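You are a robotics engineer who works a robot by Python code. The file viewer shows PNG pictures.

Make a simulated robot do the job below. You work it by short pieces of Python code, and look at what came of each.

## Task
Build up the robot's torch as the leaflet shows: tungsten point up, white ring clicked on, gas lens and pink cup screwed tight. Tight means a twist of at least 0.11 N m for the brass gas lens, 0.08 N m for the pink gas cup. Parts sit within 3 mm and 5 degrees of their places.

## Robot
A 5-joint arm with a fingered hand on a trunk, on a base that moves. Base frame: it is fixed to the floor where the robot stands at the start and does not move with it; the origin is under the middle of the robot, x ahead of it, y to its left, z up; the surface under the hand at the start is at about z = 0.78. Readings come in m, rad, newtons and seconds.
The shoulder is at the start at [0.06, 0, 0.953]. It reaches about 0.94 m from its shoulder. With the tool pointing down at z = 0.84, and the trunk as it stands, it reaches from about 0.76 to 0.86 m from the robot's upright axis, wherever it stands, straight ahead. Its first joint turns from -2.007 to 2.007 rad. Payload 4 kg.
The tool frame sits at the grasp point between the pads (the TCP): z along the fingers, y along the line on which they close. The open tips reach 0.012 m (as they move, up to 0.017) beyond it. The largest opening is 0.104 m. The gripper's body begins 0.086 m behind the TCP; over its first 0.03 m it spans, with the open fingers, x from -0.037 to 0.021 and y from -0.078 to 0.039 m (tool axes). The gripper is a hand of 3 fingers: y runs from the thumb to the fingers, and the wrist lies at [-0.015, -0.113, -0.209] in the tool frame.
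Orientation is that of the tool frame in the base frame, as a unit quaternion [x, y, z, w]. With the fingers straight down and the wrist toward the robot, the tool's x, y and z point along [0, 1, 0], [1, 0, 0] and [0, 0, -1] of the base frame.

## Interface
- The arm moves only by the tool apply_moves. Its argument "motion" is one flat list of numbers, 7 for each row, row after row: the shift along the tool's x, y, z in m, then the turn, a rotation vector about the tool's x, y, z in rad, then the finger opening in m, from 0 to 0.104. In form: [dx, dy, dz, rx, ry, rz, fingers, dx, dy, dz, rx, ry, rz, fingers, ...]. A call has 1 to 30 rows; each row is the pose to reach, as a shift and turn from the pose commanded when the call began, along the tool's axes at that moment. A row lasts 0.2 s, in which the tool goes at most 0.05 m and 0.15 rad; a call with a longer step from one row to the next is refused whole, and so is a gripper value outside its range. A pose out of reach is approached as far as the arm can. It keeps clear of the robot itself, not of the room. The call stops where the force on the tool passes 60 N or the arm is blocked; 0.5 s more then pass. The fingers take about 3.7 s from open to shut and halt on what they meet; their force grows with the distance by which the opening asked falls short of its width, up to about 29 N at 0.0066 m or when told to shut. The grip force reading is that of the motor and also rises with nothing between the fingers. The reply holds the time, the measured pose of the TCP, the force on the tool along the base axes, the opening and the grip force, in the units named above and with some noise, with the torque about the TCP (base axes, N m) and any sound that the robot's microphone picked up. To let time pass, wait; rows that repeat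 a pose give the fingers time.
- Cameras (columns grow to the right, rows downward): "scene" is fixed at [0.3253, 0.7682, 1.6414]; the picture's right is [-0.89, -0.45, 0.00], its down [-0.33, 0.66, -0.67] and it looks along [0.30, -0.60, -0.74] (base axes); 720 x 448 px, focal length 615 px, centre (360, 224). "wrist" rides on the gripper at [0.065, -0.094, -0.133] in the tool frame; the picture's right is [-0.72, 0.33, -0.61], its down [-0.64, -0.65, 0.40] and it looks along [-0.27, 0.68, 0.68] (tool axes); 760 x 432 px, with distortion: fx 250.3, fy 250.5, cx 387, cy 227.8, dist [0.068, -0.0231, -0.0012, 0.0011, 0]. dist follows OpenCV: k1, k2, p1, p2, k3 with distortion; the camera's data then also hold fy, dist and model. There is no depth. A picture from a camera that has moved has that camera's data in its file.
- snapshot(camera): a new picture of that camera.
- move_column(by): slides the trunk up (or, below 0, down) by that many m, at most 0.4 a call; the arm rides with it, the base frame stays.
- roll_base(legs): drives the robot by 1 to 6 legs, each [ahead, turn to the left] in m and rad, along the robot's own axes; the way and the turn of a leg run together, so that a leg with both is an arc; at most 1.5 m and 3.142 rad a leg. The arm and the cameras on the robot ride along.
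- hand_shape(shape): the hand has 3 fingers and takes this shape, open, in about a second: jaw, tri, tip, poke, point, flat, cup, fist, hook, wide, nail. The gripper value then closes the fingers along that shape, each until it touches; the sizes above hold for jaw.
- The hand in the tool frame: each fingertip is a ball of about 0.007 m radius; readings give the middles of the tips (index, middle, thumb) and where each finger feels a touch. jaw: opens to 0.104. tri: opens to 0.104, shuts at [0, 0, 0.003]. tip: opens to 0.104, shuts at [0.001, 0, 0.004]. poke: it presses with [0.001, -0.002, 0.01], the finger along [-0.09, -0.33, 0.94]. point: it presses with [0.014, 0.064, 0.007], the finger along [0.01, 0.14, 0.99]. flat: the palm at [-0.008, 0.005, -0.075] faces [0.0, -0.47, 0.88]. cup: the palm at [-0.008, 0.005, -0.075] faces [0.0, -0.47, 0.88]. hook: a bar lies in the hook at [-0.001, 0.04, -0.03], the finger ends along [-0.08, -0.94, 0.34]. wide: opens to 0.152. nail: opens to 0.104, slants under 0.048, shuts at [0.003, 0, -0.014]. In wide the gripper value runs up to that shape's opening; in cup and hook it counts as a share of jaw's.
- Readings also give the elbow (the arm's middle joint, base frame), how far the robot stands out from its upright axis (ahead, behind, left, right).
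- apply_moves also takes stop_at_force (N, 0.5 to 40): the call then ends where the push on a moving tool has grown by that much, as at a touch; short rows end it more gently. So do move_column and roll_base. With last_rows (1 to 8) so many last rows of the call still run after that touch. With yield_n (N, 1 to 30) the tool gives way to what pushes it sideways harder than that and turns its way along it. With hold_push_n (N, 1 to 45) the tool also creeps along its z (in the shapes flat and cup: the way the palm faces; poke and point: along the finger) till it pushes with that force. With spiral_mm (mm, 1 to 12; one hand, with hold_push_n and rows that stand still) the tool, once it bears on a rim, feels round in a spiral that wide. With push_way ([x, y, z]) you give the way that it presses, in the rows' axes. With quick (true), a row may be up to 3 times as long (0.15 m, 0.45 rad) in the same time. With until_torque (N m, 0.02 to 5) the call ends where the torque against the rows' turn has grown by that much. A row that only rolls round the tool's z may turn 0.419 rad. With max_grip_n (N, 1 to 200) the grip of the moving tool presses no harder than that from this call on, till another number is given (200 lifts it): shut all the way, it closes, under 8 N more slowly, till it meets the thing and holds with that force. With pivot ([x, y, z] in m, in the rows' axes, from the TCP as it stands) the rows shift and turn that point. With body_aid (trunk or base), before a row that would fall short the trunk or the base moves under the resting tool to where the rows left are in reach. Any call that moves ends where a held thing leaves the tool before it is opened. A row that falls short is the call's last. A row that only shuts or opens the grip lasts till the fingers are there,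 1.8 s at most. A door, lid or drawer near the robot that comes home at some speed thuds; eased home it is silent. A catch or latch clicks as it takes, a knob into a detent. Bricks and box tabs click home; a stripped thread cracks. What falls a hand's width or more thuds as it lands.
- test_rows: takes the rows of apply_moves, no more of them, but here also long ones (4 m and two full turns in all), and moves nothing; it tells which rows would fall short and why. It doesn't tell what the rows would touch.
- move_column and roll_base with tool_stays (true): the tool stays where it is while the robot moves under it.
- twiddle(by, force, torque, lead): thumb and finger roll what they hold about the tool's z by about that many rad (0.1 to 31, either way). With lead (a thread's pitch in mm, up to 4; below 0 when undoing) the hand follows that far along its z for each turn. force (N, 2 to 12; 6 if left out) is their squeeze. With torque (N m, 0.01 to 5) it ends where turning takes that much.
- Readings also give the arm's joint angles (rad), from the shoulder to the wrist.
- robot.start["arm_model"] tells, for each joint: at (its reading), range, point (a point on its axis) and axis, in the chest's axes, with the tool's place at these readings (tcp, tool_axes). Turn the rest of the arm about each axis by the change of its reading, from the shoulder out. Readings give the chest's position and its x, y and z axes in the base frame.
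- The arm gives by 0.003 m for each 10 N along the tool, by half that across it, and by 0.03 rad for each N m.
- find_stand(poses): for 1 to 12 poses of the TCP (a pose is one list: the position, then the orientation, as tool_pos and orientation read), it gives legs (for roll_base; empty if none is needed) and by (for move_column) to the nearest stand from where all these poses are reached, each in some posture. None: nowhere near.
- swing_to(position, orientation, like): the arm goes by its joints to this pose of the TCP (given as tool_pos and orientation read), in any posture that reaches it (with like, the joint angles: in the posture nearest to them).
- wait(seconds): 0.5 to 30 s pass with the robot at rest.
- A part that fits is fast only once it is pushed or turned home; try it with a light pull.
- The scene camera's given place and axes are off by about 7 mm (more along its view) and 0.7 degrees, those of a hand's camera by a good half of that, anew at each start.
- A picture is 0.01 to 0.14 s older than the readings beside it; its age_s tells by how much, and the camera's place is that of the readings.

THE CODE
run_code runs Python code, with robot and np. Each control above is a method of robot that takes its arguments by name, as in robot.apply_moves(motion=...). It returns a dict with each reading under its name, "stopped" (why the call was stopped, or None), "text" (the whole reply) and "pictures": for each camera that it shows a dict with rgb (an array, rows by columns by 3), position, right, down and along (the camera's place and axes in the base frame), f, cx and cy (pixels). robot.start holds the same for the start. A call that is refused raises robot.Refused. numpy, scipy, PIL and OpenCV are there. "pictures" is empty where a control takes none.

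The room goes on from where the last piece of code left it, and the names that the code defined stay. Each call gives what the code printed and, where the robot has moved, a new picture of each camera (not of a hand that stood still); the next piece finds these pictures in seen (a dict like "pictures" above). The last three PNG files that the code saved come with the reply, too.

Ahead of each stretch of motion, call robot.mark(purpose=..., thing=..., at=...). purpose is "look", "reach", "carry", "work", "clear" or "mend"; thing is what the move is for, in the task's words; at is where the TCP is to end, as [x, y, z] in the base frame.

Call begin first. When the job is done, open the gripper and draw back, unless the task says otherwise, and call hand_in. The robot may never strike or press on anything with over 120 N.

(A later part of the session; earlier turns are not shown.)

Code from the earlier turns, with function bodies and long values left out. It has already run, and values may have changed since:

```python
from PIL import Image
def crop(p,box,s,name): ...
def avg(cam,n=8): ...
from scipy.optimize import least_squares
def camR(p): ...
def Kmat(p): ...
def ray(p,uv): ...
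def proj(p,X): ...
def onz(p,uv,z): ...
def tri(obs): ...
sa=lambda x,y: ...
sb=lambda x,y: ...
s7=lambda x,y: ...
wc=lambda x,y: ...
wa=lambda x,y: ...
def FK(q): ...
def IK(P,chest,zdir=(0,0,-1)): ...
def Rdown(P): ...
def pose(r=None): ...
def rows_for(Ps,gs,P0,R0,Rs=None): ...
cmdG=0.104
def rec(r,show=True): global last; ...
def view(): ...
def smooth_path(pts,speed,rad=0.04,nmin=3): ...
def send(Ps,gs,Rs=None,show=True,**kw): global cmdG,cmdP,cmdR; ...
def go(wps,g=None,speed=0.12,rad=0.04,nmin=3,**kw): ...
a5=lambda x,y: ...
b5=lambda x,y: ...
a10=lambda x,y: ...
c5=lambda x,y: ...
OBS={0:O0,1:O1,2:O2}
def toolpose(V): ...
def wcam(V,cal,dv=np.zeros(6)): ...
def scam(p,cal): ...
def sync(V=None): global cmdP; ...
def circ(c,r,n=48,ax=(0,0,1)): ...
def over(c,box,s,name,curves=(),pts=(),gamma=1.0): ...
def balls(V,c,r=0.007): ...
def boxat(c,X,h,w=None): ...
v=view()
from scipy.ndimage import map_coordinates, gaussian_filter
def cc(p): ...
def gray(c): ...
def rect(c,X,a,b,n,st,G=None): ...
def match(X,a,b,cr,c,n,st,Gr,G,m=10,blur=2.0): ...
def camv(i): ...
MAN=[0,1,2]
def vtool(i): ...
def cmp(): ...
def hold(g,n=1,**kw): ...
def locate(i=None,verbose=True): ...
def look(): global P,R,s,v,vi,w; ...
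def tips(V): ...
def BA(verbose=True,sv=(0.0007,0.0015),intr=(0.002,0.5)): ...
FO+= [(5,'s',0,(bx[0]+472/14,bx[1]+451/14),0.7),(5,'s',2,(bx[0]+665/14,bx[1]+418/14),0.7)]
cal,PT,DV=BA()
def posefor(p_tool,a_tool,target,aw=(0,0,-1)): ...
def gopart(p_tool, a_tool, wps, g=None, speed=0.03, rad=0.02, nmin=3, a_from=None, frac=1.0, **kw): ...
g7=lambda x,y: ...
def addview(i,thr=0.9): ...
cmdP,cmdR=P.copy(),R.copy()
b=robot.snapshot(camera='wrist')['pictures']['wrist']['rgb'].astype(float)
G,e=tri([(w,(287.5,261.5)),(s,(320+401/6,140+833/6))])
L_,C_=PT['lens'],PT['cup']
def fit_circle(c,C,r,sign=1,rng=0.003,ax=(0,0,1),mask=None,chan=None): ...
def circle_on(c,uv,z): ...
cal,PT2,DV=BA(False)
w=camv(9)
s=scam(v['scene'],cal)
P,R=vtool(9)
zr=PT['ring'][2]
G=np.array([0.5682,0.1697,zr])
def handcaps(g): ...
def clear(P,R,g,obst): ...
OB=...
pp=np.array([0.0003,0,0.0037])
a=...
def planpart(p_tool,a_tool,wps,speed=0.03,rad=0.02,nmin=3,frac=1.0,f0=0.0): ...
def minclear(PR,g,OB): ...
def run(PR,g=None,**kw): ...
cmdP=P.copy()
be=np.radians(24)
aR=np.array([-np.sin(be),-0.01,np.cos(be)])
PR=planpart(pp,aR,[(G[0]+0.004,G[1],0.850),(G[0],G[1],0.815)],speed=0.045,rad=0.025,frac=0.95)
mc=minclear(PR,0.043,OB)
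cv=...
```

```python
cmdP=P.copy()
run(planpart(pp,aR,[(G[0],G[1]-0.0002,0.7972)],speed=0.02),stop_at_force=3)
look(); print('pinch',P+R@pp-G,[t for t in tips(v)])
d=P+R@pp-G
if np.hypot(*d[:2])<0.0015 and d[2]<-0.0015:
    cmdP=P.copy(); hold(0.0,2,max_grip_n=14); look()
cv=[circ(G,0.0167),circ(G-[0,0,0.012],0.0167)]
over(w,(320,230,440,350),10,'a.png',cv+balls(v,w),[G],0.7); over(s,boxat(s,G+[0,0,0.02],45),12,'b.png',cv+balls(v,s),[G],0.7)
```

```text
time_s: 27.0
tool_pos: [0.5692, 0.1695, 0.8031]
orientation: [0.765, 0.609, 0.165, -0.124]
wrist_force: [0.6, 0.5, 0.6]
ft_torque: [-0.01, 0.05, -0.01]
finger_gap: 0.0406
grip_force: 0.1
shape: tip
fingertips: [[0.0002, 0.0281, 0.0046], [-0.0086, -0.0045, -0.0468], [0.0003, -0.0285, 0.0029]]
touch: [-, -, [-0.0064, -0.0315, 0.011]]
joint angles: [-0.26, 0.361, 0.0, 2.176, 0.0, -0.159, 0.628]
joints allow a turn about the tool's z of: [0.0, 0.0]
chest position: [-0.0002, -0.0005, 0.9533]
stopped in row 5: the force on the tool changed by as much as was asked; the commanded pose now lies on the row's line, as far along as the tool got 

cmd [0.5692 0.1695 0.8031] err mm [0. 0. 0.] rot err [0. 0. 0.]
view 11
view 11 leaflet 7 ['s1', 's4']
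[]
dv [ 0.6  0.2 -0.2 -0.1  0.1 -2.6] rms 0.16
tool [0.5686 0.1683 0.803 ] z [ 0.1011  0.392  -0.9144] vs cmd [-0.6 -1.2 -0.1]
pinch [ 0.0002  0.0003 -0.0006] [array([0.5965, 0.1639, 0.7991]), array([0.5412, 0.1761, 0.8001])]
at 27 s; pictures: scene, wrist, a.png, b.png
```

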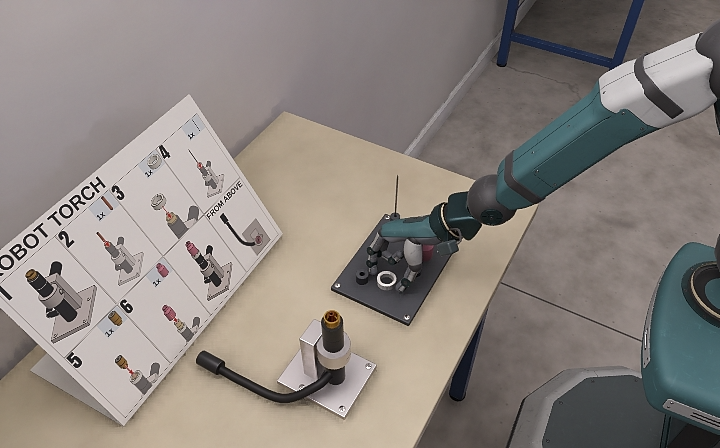

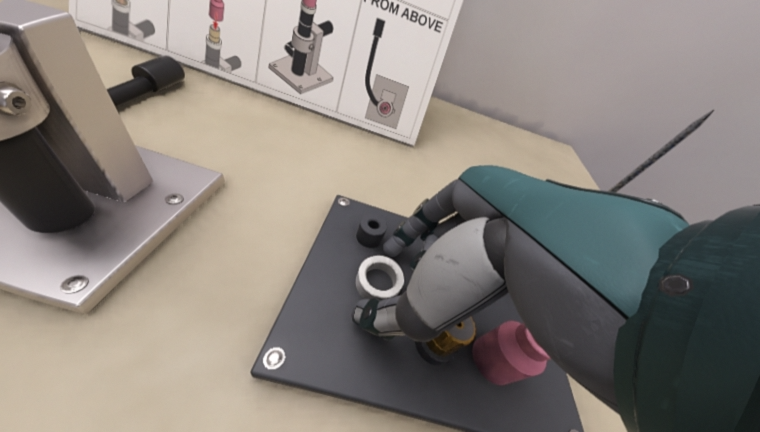

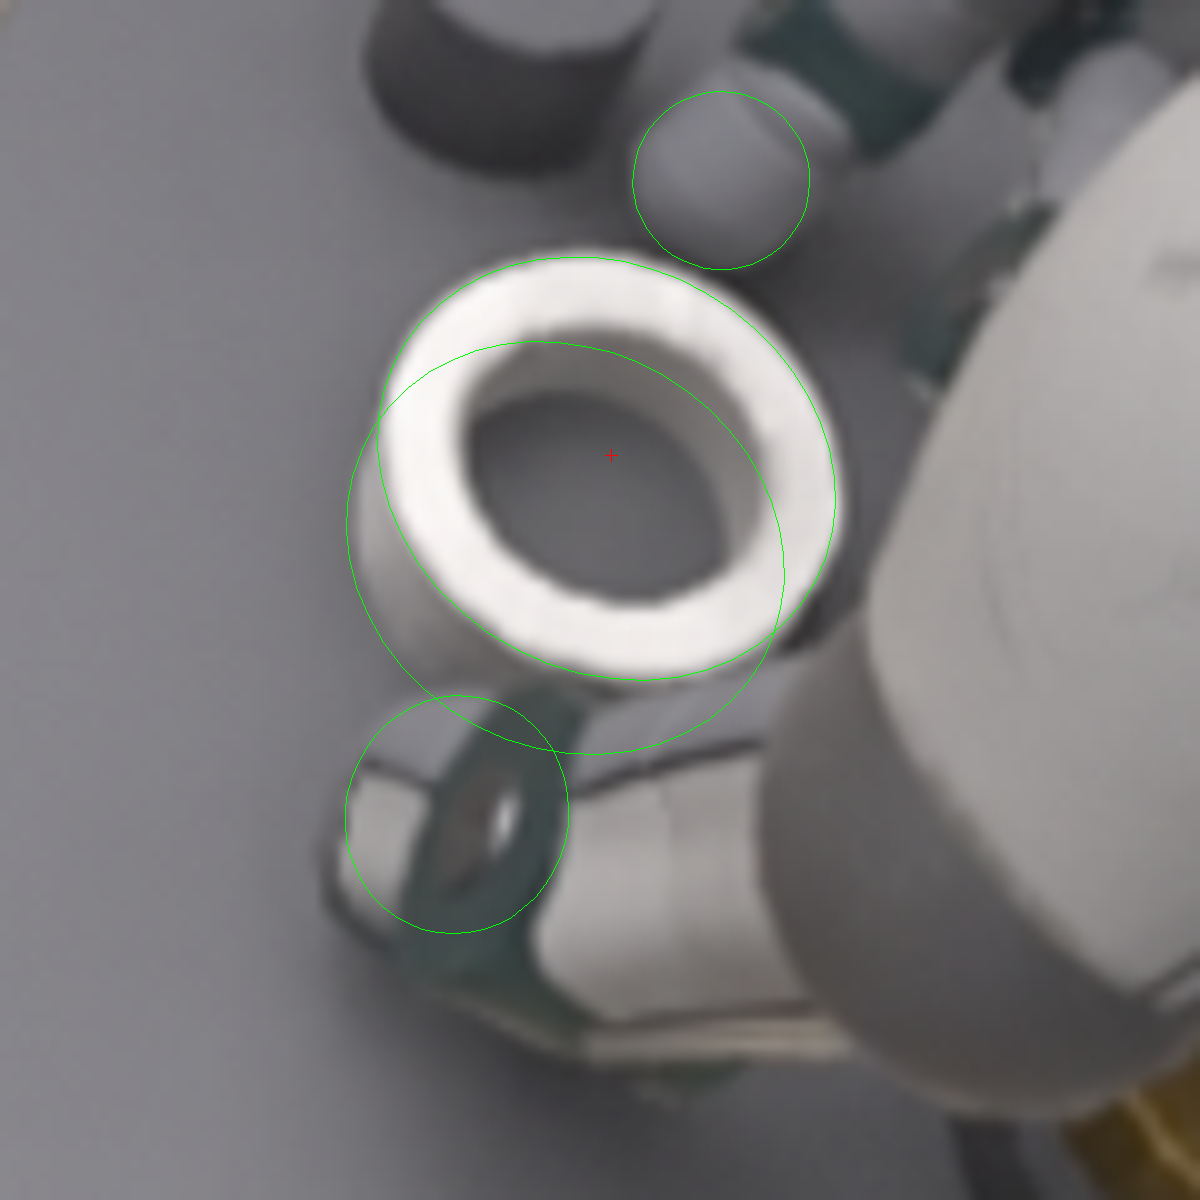

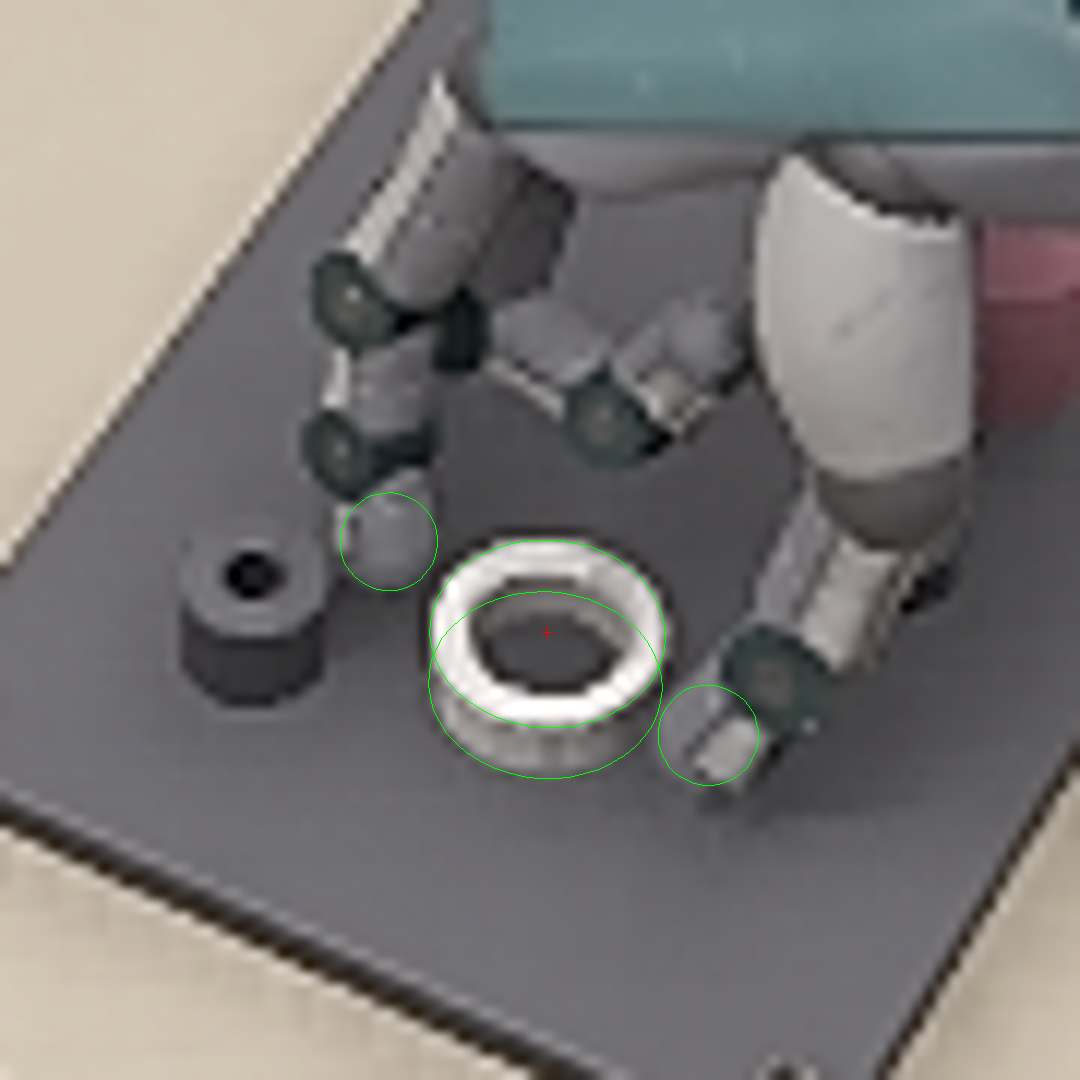

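```python
cmdP,cmdR=P.copy(),R.copy()
hold(0.0,2,max_grip_n=12); look()
over(w,(320,230,440,350),10,'a.png',cv+balls(v,w),[G],0.7); over(s,boxat(s,G+[0,0,0.02],45),12,'b.png',cv+balls(v,s),[G],0.7)
w10=camv(10); 
im=Image.new('RGB',(1200,800))
for j,k in enumerate(['wtip','cup','t1','t3','nip','tc2']):
    over(w10,boxat(w10,PT[k],20),10,'t.png',[],[PT[k]]); im.paste(Image.open('t.png'),(400*(j%3),400*(j//3)))
import os; os.remove('t.png'); im.save('c.png')
```

```text
time_s: 28.5
tool_pos: [0.5692, 0.1693, 0.8032]
orientation: [0.765, 0.609, 0.165, -0.124]
wrist_force: [-0.2, 0.4, -0.1]
mean force: [0.22, 0.3, 0.5]
ft_torque: [0.01, 0.0, -0.02]
finger_gap: 0.0251
grip_force: 5.7
shape: tip
fingertips: [[-0.0004, 0.02, 0.0049], [-0.0082, -0.0022, -0.0549], [0.0005, -0.0232, 0.0035]]
touch: [[0.0007, 0.0156, 0.0053], -, [0.0008, -0.0173, 0.0033]]
joint angles: [-0.26, 0.361, 0.0, 2.176, 0.0, -0.159, 0.628]
joints allow a turn about the tool's z of: [0.0, 0.0]
chest position: [-0.0002, -0.0005, 0.9534] 

cmd [0.5686 0.1683 0.803 ] err mm [0.5699 1.0433 0.2381] rot err [-0.0006 -0.0007 -0.0005]
view 12
view 12 leaflet 7 ['s1', 's4']
[]
dv [ 0.5  0.2 -0.1 -0.2  0.3 -2.5] rms 0.18
tool [0.5686 0.1681 0.8029] z [ 0.1014  0.3918 -0.9144] vs cmd [ 0.  -0.2 -0. ]
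at 28 s; pictures: scene, wrist, a.png, b.png, c.png
```

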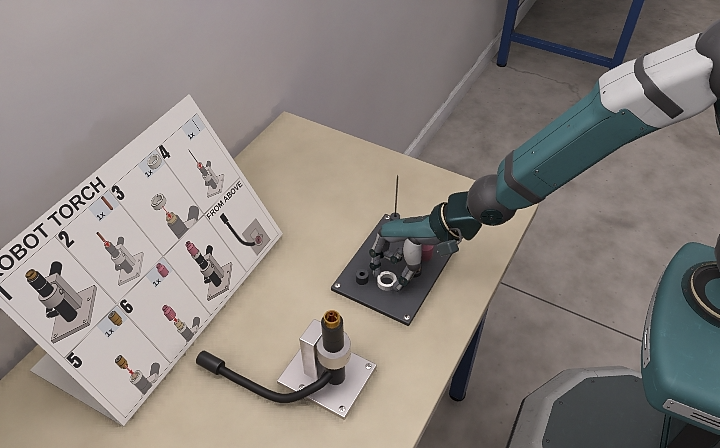

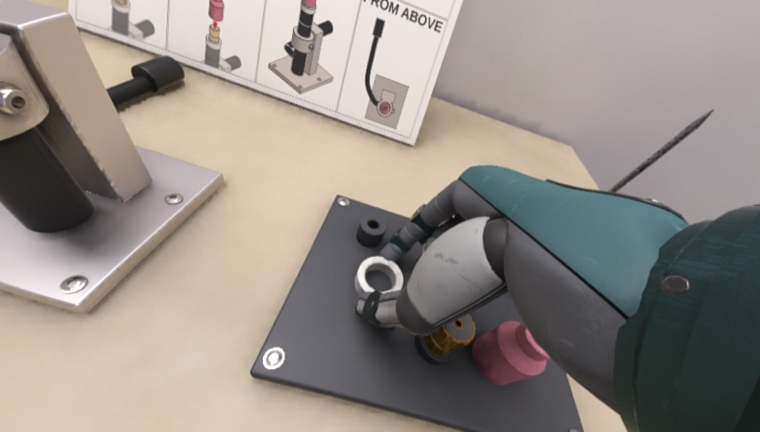

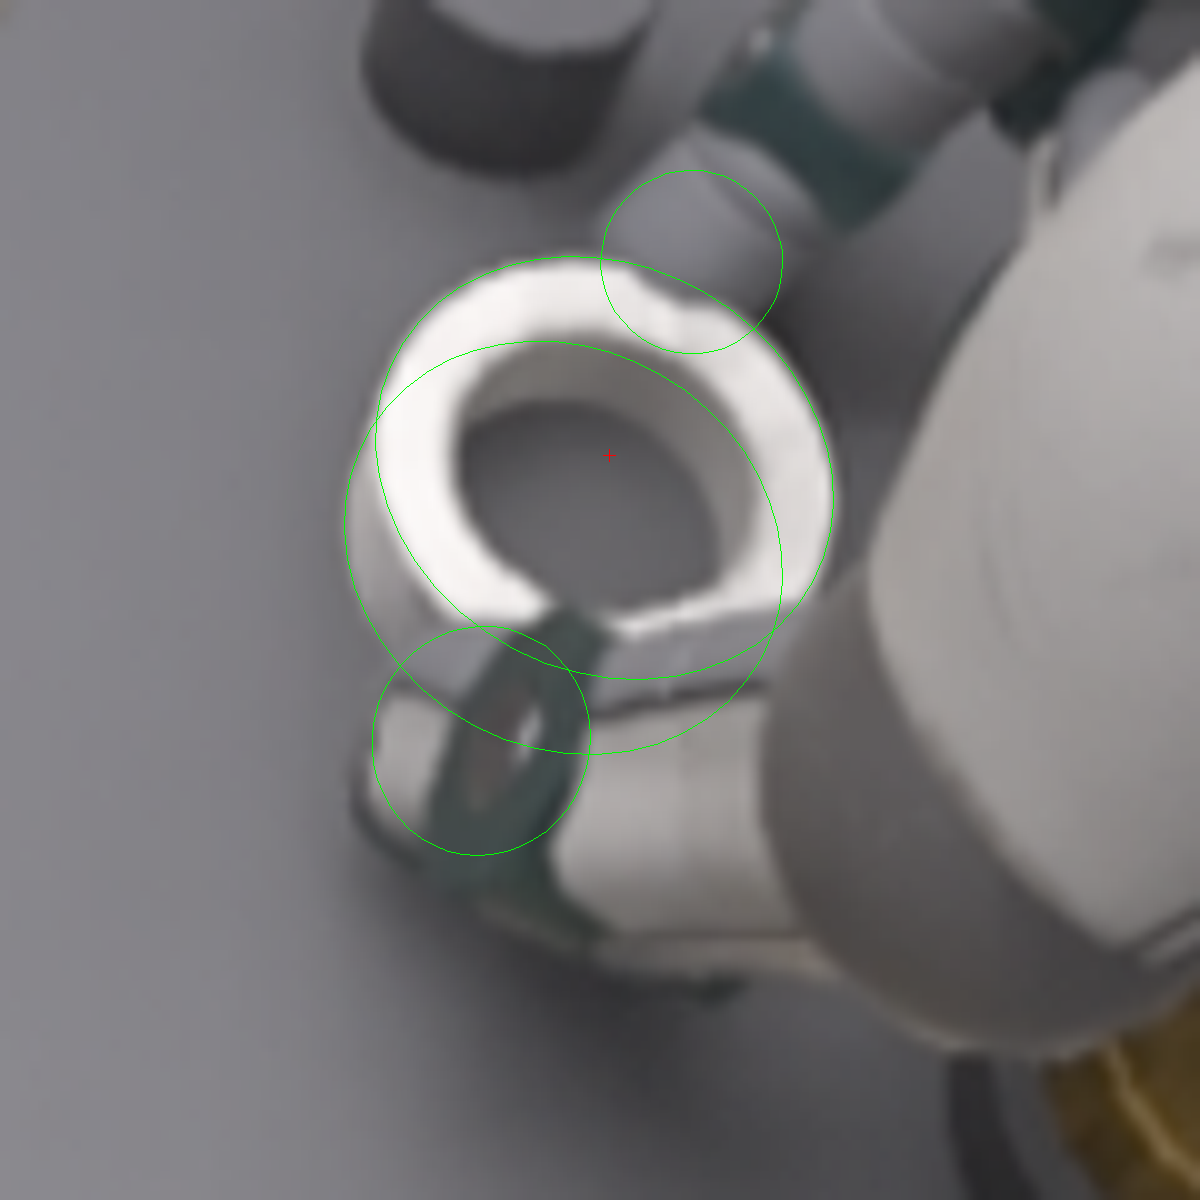

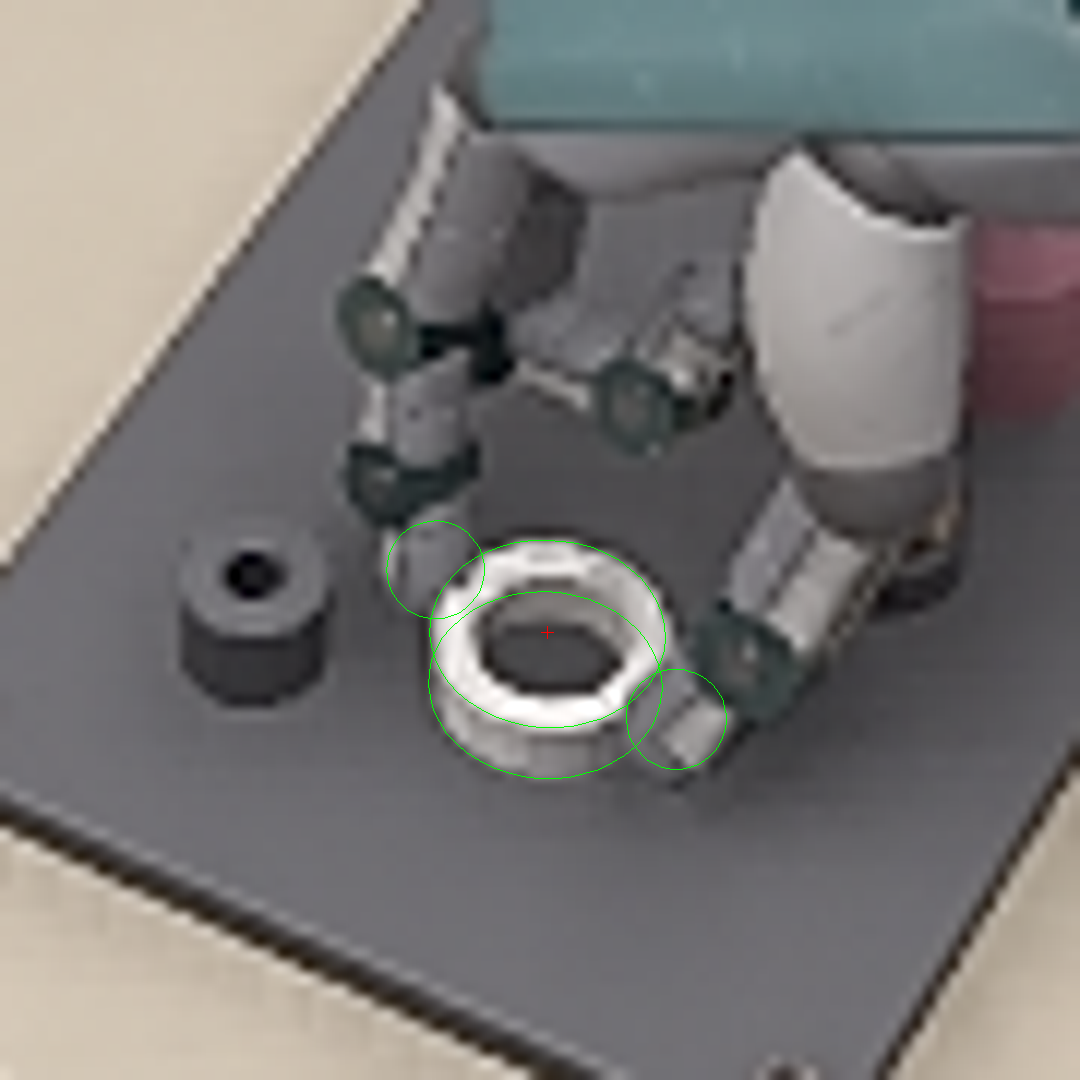

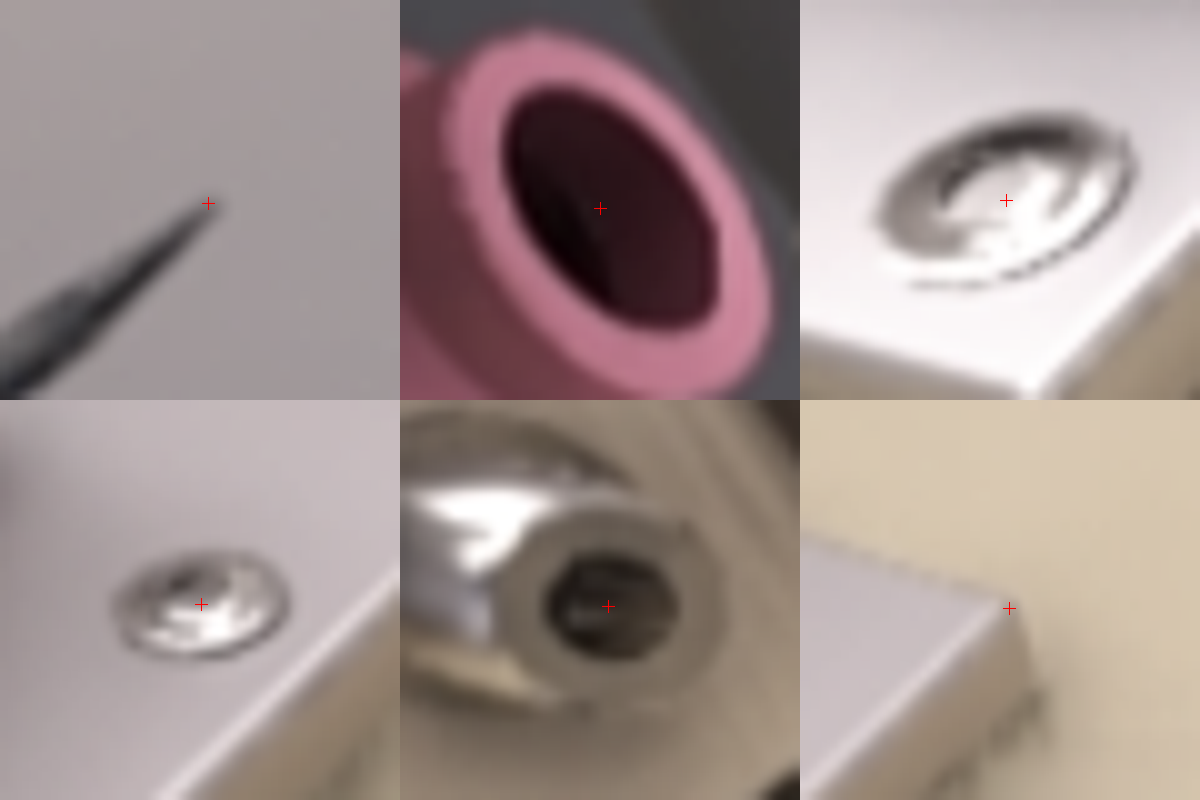

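```python
for j,(k,u) in enumerate([('wtip',(218,202)),('cup',(612,207)),('t1',(1005,200)),('t3',(201,604)),('nip',(611,606)),('tc2',(1012,603))]):
    b=boxat(w10,PT[k],20); OBS[10][k]=(b[0]+(u[0]-400*(j%3))/10,b[1]+(u[1]-400*(j//3))/10)
MAN.append(10)
cmdP=P.copy(); T=PT['torch'].copy()
robot.mark(purpose='carry',thing='white ring',at=[T[0],T[1],0.956])
X=cmdP+cmdR@pp
run(planpart(pp,aR,[X+[0,0,0.022]],speed=0.025)); look()
G2=G+(P-vtool(12)[0]); cv=[circ(G2,0.0167),circ(G2-[0,0,0.012],0.0167)]
over(w,(320,230,440,350),10,'a.png',cv+balls(v,w),[G2],0.7); over(s,boxat(s,G+[0,0,0.02],45),12,'b.png',cv+balls(v,s),[G2],0.7)
```

```text
time_s: 29.8
tool_pos: [0.5691, 0.1696, 0.8255]
orientation: [0.767, 0.607, 0.167, -0.127]
wrist_force: [0.2, 0.6, -0.3]
ft_torque: [-0.02, -0.02, -0.03]
finger_gap: 0.0255
grip_force: 5.3
shape: tip
fingertips: [[-0.0002, 0.02, 0.0039], [-0.008, -0.0018, -0.0572], [-0.0008, -0.0241, 0.0027]]
touch: [[0.0002, 0.0148, 0.0045], -, [0.001, -0.0181, 0.0046]]
joint angles: [-0.26, 0.311, 0.0, 2.168, 0.0, -0.098, 0.635]
joints allow a turn about the tool's z of: [0.0, 0.0]
chest position: [-0.0003, -0.0005, 0.9534] 

cmd [0.5686 0.1681 0.8249] err mm [0.4639 1.4999 0.5635] rot err [0.0015 0.0036 0.0017]
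view 13
view 13 leaflet 11 ['s1', 's4', 't1', 't3']
[]
dv [ 1.2 -0.3 -1.2 -0.  -0.8 -0.2] rms 0.14
tool [0.5686 0.1685 0.8247] z [ 0.1019  0.3958 -0.9127] vs cmd [-0.   0.4 -0.2]
at 30 s; pictures: scene, wrist, a.png, b.png
```

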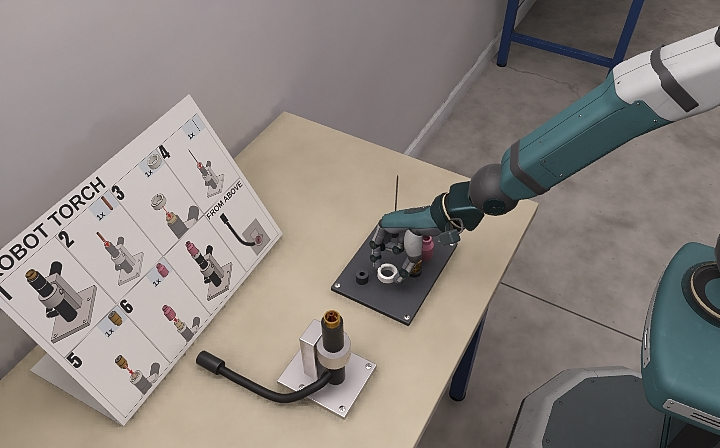

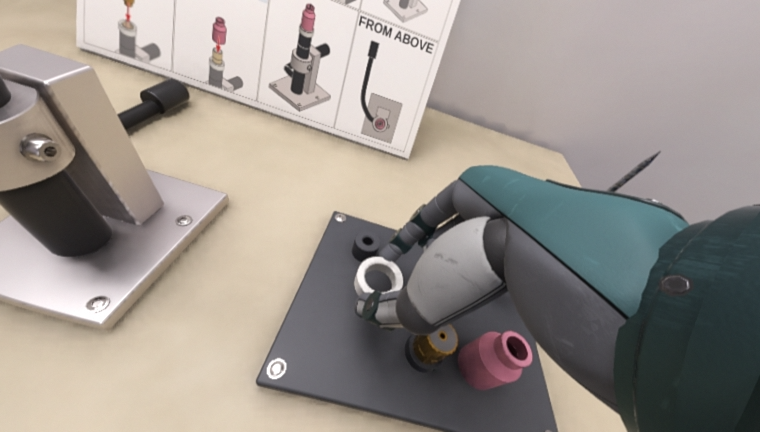

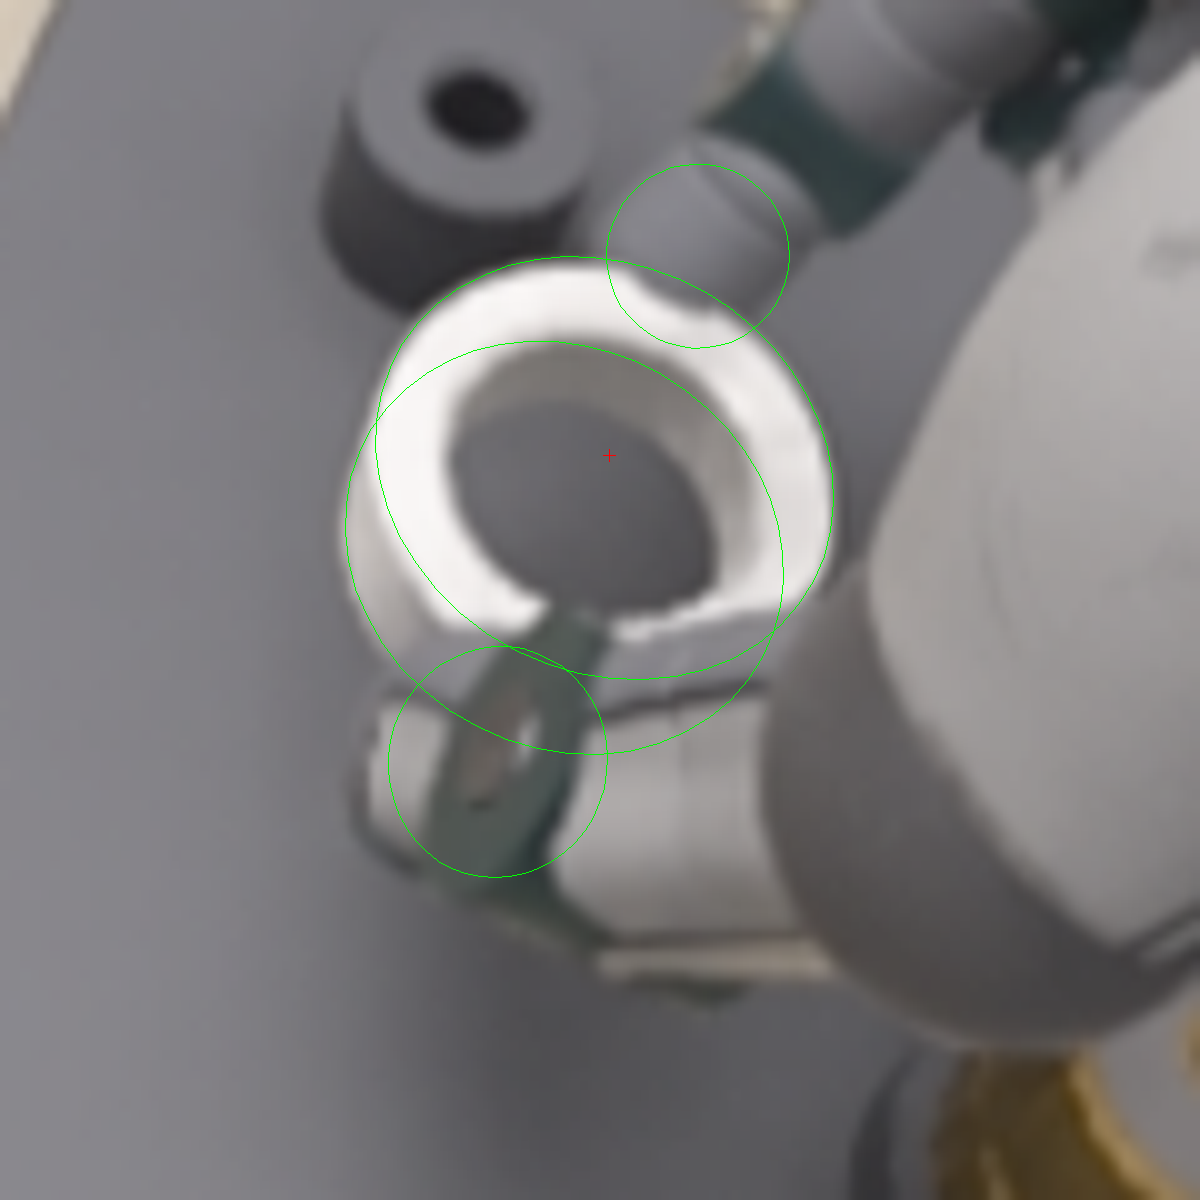

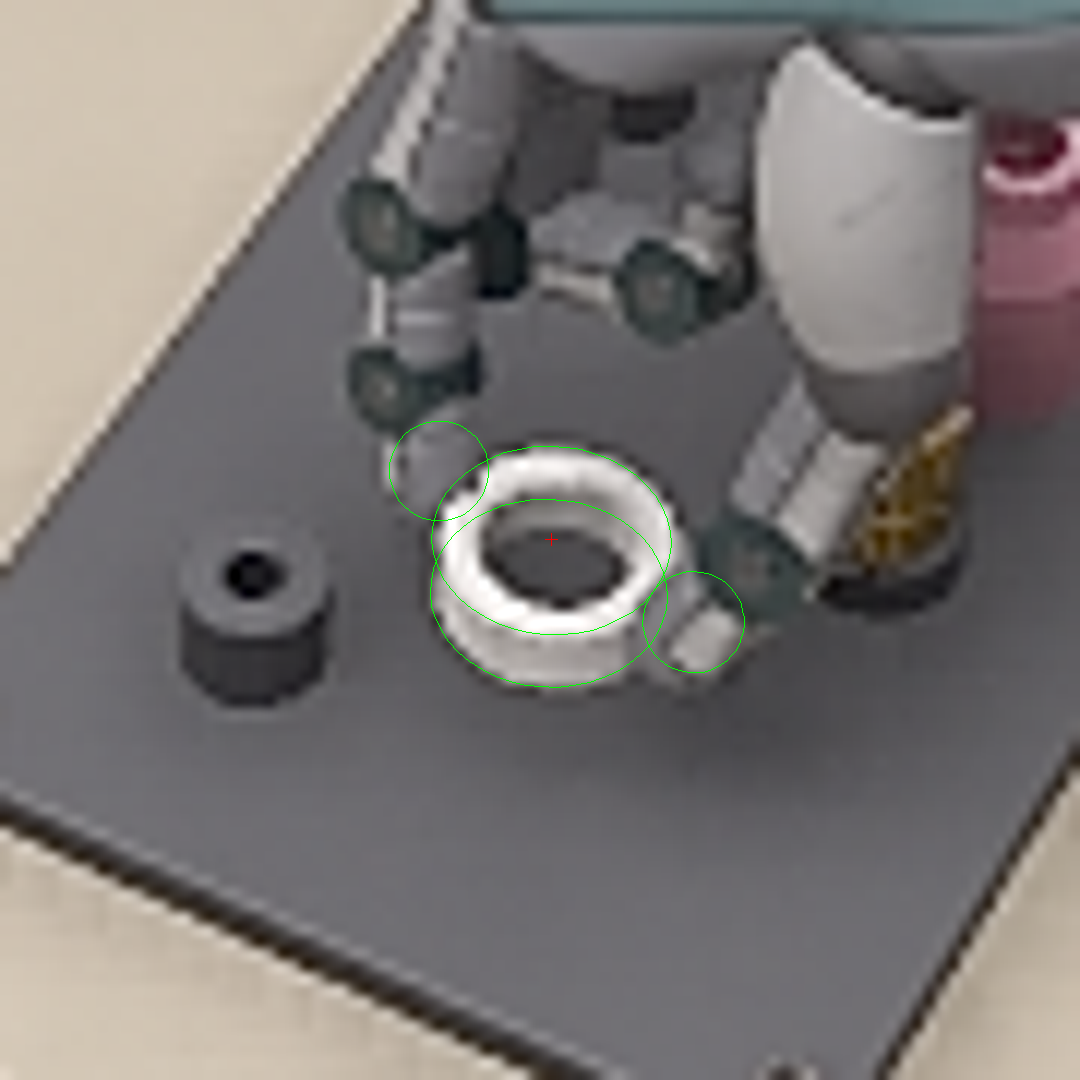

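```python
cmdP=P.copy()
cf=circle_on(w,fit_circle(w,G2,0.0112,sign=-1,rng=0.002),G2[2]); print(cf,G2)
pr=R.T@(np.r_[cf[0][:2],G2[2]]-P); print(pr)
X=cmdP+cmdR@pr
PR=planpart(pr,aR,[X+[0,0.02,0.18],(T[0],T[1],1.005),(T[0],T[1],0.975)],speed=0.08,rad=[0.10,0.025]); print(len(PR),minclear(PR,0.03,OB))
run(PR); look(); Gc=P+R@pr; print('ring off',Gc-T)
cv=[circ(Gc,0.0167),circ(Gc,0.0112),circ(Gc-[0,0,0.012],0.0167),circ(T,0.011),circ(T-[0,0,0.01],0.0145)]
over(w,(320,230,430,340),11,'a.png',cv,[Gc],0.7); over(s,boxat(s,T+[0,0,0.015],35),16,'b.png',cv,[Gc],0.7)
```

```text
(array([0.5674, 0.1703, 0.0112]), np.float64(9.406995351730115e-05)) [0.5688 0.17   0.8221]
[ 0.0003 -0.0016  0.003 ]
22 {'holder': 17.9, 'lens': 25.6, 'cup': 48.0, 'W': 35.1, 'Wh': 57.9}
time_s: 34.7
tool_pos: [0.5677, 0.3663, 0.9775]
orientation: [0.663, 0.718, 0.146, -0.151]
wrist_force: [-0.6, 0.2, 0.3]
ft_torque: [-0.01, -0.01, 0.03]
finger_gap: 0.0276
grip_force: 5.9
shape: tip
fingertips: [[0.0002, 0.0209, 0.004], [-0.008, -0.0018, -0.0572], [0.0006, -0.0233, 0.0034]]
touch: [[-0.0005, 0.016, 0.0042], -, [0.0013, -0.0179, 0.0032]]
joint angles: [-0.572, 0.295, 0.0, 1.682, 0.0, 0.401, 0.635]
joints allow a turn about the tool's z of: [0.0, 0.0]
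chest position: [-0.0002, -0.0004, 0.9534] 

cmd [0.5659 0.3646 0.9776] err mm [ 1.7683  1.735  -0.1084] rot err [-0.0009  0.0044  0.0035]
view 14
view 14 leaflet 31 ['s1']
['Lx2', 'Lx3', 'Lx5', 'Lx6']
dv [ 0.   0.1  0.2  0.5 -0.5 -1.5] rms 0.15
tool [0.5672 0.3652 0.9778] z [-0.0219  0.4096 -0.912 ] vs cmd [1.3 0.6 0.2]
ring off [0.0013 0.0006 0.0246]
at 35 s; pictures: scene, wrist, a.png, b.png
```

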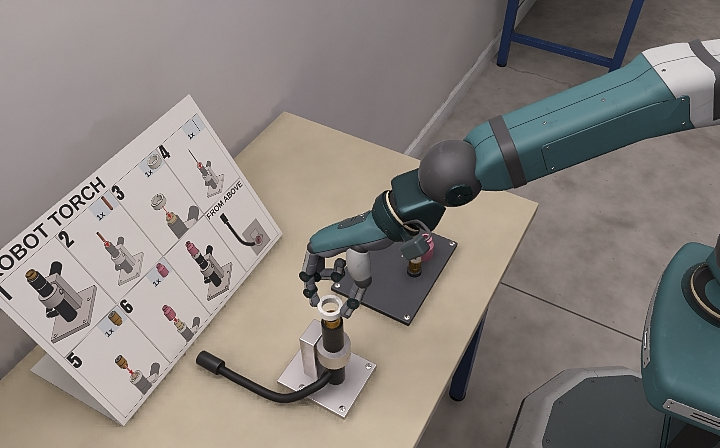

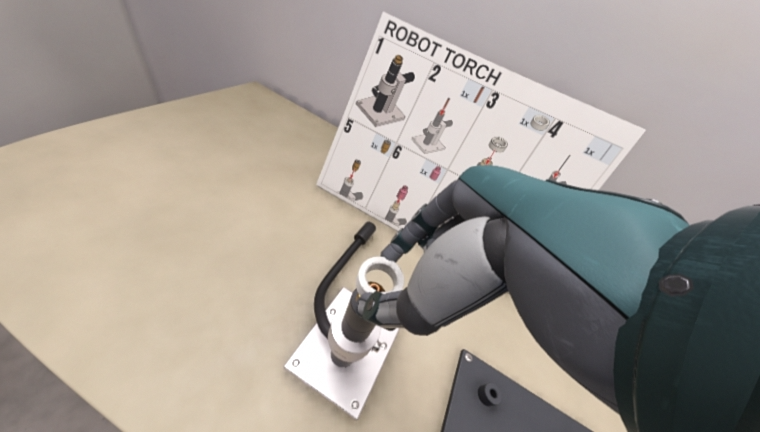

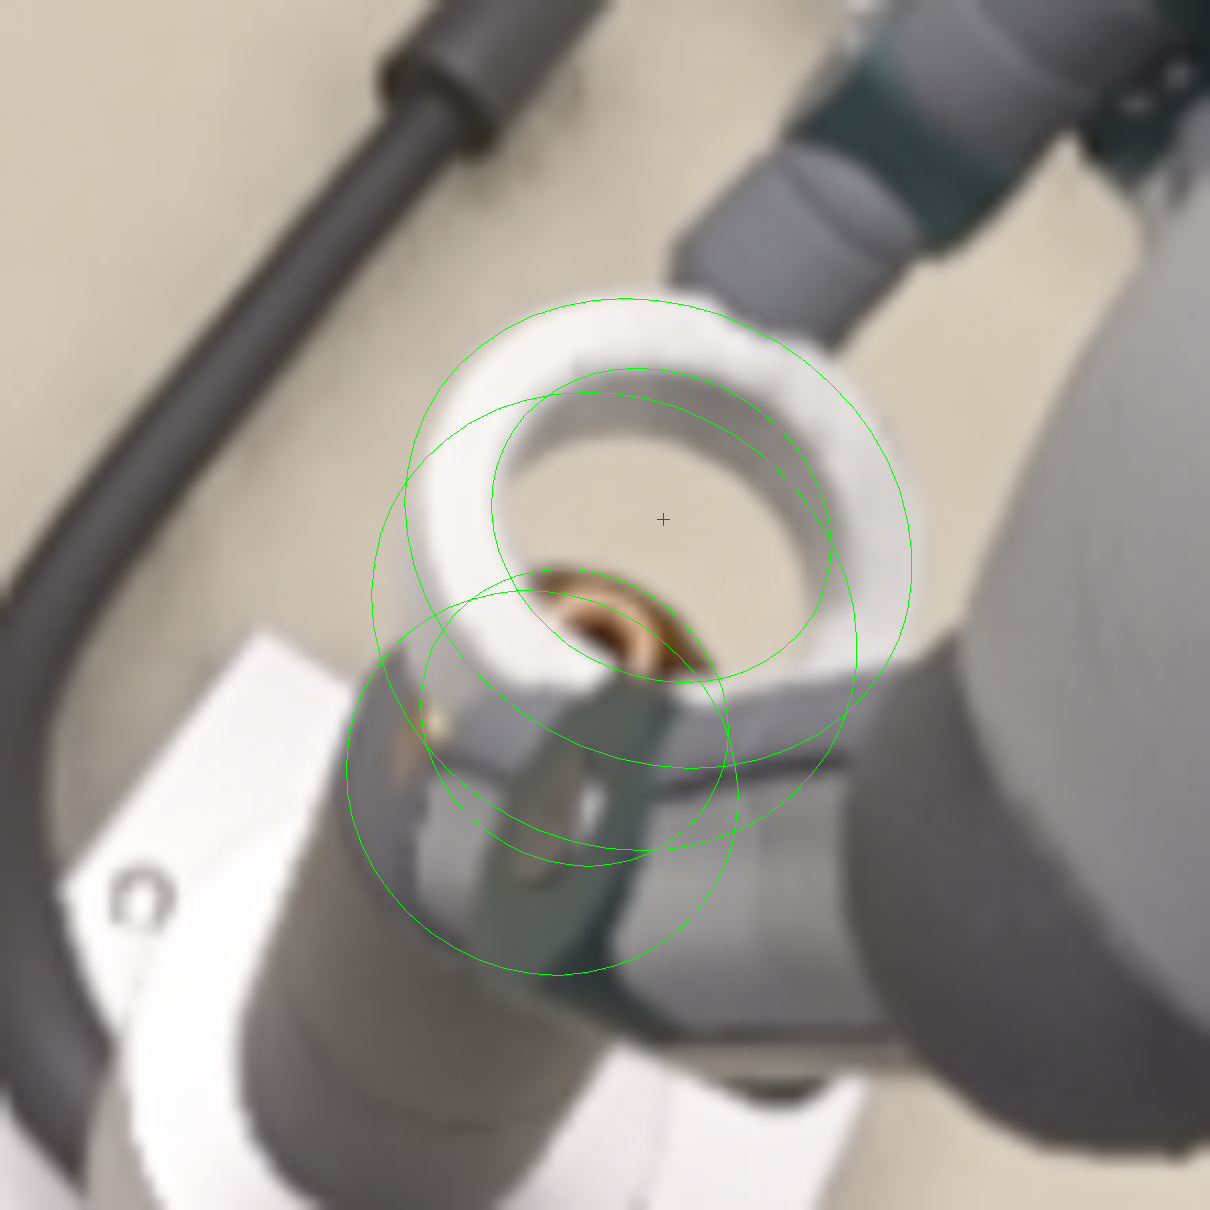

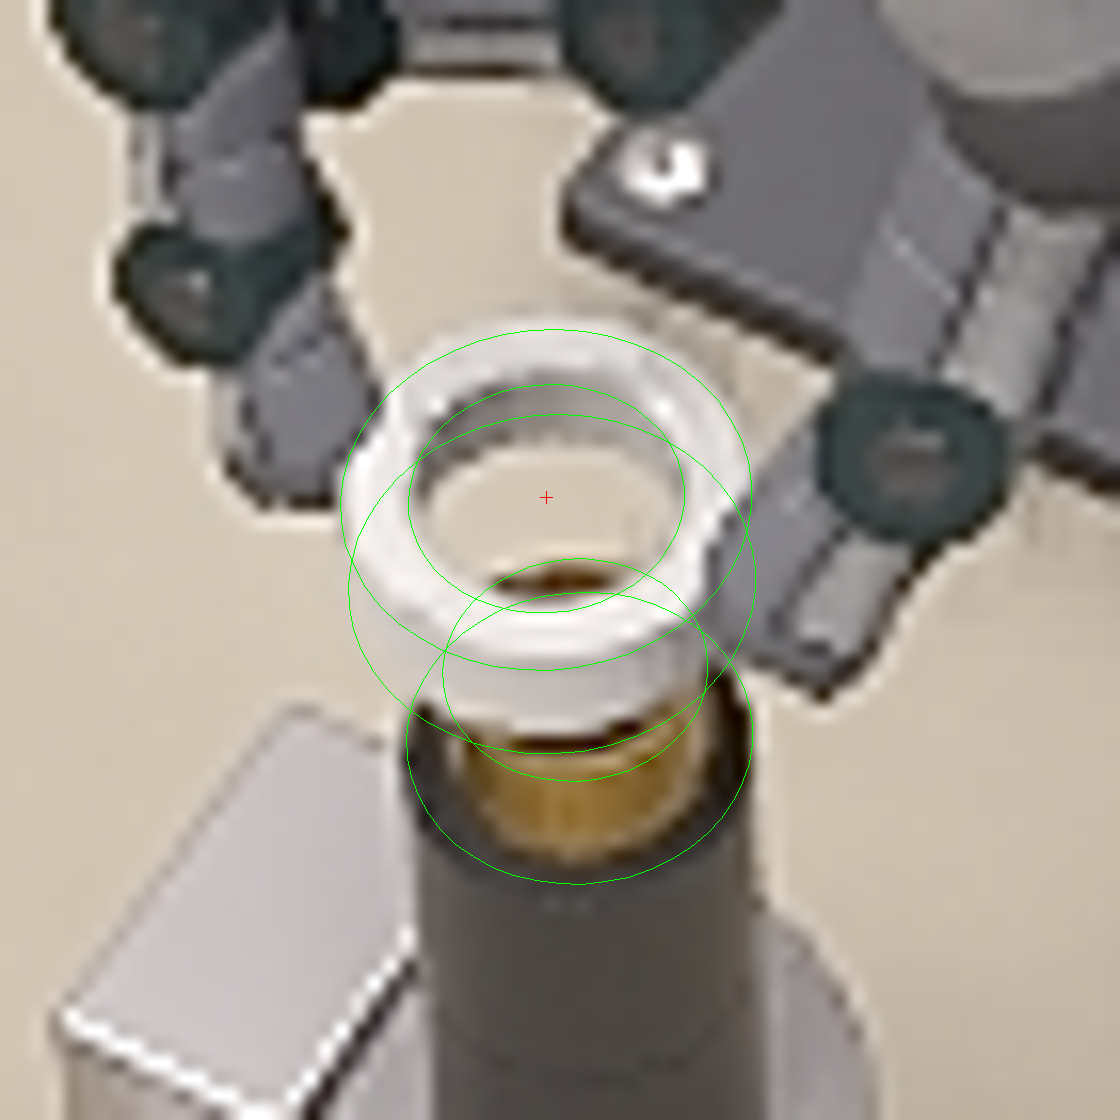

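```python
for i in (4,):pass
OBSall=dict(OBS)
for i in (3,7,11,12): OBS.pop(i,None)
cal,PT2,DV2=BA(True); PT.update(PT2); DV.update(DV2)
P,R=vtool(14); w=camv(14); s=scam(v['scene'],cal); T=PT['torch'].copy(); Gc=P+R@pr+[0,-0.001,0]
def edges(c,C,r,sign,angs,rng=0.002,ax=(0,0,1),ch=None,thr=1.0):
    G_=gray(c) if ch is None else ch; out=[]
    Xs=circ(C,r,73,ax)[:-1]; u0=proj(c,C)[0]
    for X in Xs:
        d=(X-C)/r; t=np.linspace(-rng,rng,41); uv=proj(c,X+t[:,None]*d); an=np.degrees(np.arctan2(-(uv[20,1]-u0[1]),uv[20,0]-u0[0]))
        if not any((an-a)%360<=(b-a) for a,b in angs): continue
        pr_=gaussian_filter(map_coordinates(G_,[uv[:,1]-.5,uv[:,0]-.5],order=3),2); g=-sign*np.gradient(pr_); k=g.argmax()
        if 1<k<39 and g[k]>thr: out.append(uv[k])
    return np.array(out)
def dist2curve(c,C,r,ax,uv):
    Q=proj(c,circ(C,r,181,ax)); a=Q[:-1];b=Q[1:]; m=(a+b)/2; k=np.linalg.norm(uv[:,None]-m[None],axis=2).argmin(1); t=(b-a)[k]; t/=np.linalg.norm(t,axis=1)[:,None]; e=uv-m[k]
    return t[:,0]*e[:,1]-t[:,1]*e[:,0]
blue=lambda c:c['rgbf'][:,:,2]
E=[(w,0,0,edges(w,Gc,0.0167,1,[(-15,45),(90,180)],ch=blue(w))),(w,0,1,edges(w,Gc,0.0112,-1,[(-20,235)],ch=blue(w))),
   (s,0,0,edges(s,Gc,0.0167,1,[(10,135)],ch=blue(s))),(s,0,1,edges(s,Gc,0.0112,-1,[(0,360)],ch=blue(s))),
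   (w,1,2,edges(w,Gc-[0,0,0.012],0.012,1,[(20,130)],ch=w['rgbf'][:,:,0])),(s,1,0,edges(s,Gc-[0,0,0.012],0.0167,1,[(225,320)],ch=blue(s)))]
print([len(e[3]) for e in E])
def f(x):
    ax=np.array([x[3],x[4],1]);ax/=np.linalg.norm(ax)
    return np.concatenate([dist2curve(c,x[:3]-lv*x[8]*ax,x[5+ri],ax,uv) for c,lv,ri,uv in E if len(uv)]+[[(x[8]-0.0115)*300]])
so=least_squares(f,np.r_[Gc,0,0,0.0167,0.0112,0.012,0.0115],x_scale=[1e-3]*3+[.05]*2+[1e-3]*4,loss='soft_l1',f_scale=0.3); print(so.x,np.std(so.fun),so.x[:3]-T)
Gc=so.x[:3]; ax=np.r_[so.x[3:5],1]
cv=[circ(Gc,so.x[5],ax=ax),circ(Gc,so.x[6],ax=ax),circ(Gc-ax*so.x[8],so.x[5],ax=ax),circ(Gc-ax*so.x[8],so.x[7],ax=ax),circ(T-[0,0,0.01],0.0145)]
over(w,(320,230,430,340),11,'a.png',cv,[Gc],0.7); over(s,boxat(s,T+[0,0,0.015],35),16,'b.png',cv,[Gc],0.7)
crop(w,(310,10,650,230),4,'c.png')
```

```text
0 rms 0.16 {'t1': array([ 0.6, -0. ]), 'p3': array([-1., -0.])}
1 rms 0.14 {'t2': array([0.6, 0.1]), 'p3': array([0.9, 0. ])}
2 rms 0.11 {}
4 rms 0.07 {}
5 rms 0.07 {}
6 rms 0.06 {}
9 rms 0.13 {}
10 rms 0.09 {}
13 rms 0.11 {}
14 rms 0.12 {'L3_5': array([-0.2,  0.9])}
s rms 0.11 {}
tip 2 w 0 [-0.1 -0.9]
tip 0 w 1 [-1.1  0. ]
tip 0 w 0 [-0.2  0.4]
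tip 0 s 0 [0.6 0.4]
tip 0 s 2 [-0.9 -0.2]
tip 5 s 0 [ 0.2 -0.1]
tip 5 s 2 [-0.2 -0.1]
tip 9 w 0 [0.1 0.2]
held h1 [ 0.0005  0.0008 -0.0055]
held h2 [ 0.0006  0.0009 -0.0055]
cal [-0.0013  0.001  -0.002  -0.0047  0.0007  0.0016  0.0025 -0.0003  0.0077  0.0028  0.0039  0.0097 -0.0009  0.1623  0.1741  0.0001]
sd [0.0004 0.0004 0.0007 0.0014 0.0014 0.0018 0.0016 0.0014 0.0025 0.0014 0.0017 0.0017 0.0013 0.2064 0.2059 0.0019]
collet [0.6091 0.1832 0.8384] [0.6 0.4 0.9]
cup [0.534  0.0845 0.8364] [0.6 0.6 0.9]
h1 [0.6112 0.184  0.8391] [0.4 0.4 0.7]
h2 [0.5637 0.3669 1.0126] [0.5 0.4 0.7]
h3 [0.5614 0.3654 0.966 ] [0.7 0.5 1. ]
lens [0.5357 0.127  0.8249] [0.6 0.5 1. ]
ring [0.5968 0.1197 0.8003] [0.6 0.5 1.1]
s1 [0.6418 0.2122 0.7899] [0.6 0.4 0.8]
s2 [0.6311 0.0305 0.7903] [0.8 0.7 0.9]
s3 [0.499  0.0381 0.7902] [0.7 0.7 0.9]
s4 [0.5098 0.2201 0.7904] [0.5 0.4 0.8]
t1 [0.5273 0.3281 0.7892] [0.6 0.5 0.8]
t2 [0.5321 0.4084 0.7893] [0.6 0.6 0.8]
t3 [0.5974 0.3244 0.7893] [0.6 0.5 0.8]
torch [0.5642 0.366  0.9508] [0.6 0.4 0.7]
whold [0.6024 0.063  0.8386] [0.6 0.6 0.9]
wtip [0.6018 0.0631 0.9394] [0.6 0.5 0.7]
[32, 50, 24, 72, 21, 17]
[ 0.5656  0.3659  0.9759 -0.0245  0.0094  0.0165  0.0113  0.0118  0.0109] 0.2741578909312728 [ 0.0014 -0.      0.0252]
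at 35 s; pictures: a.png, b.png, c.png
```

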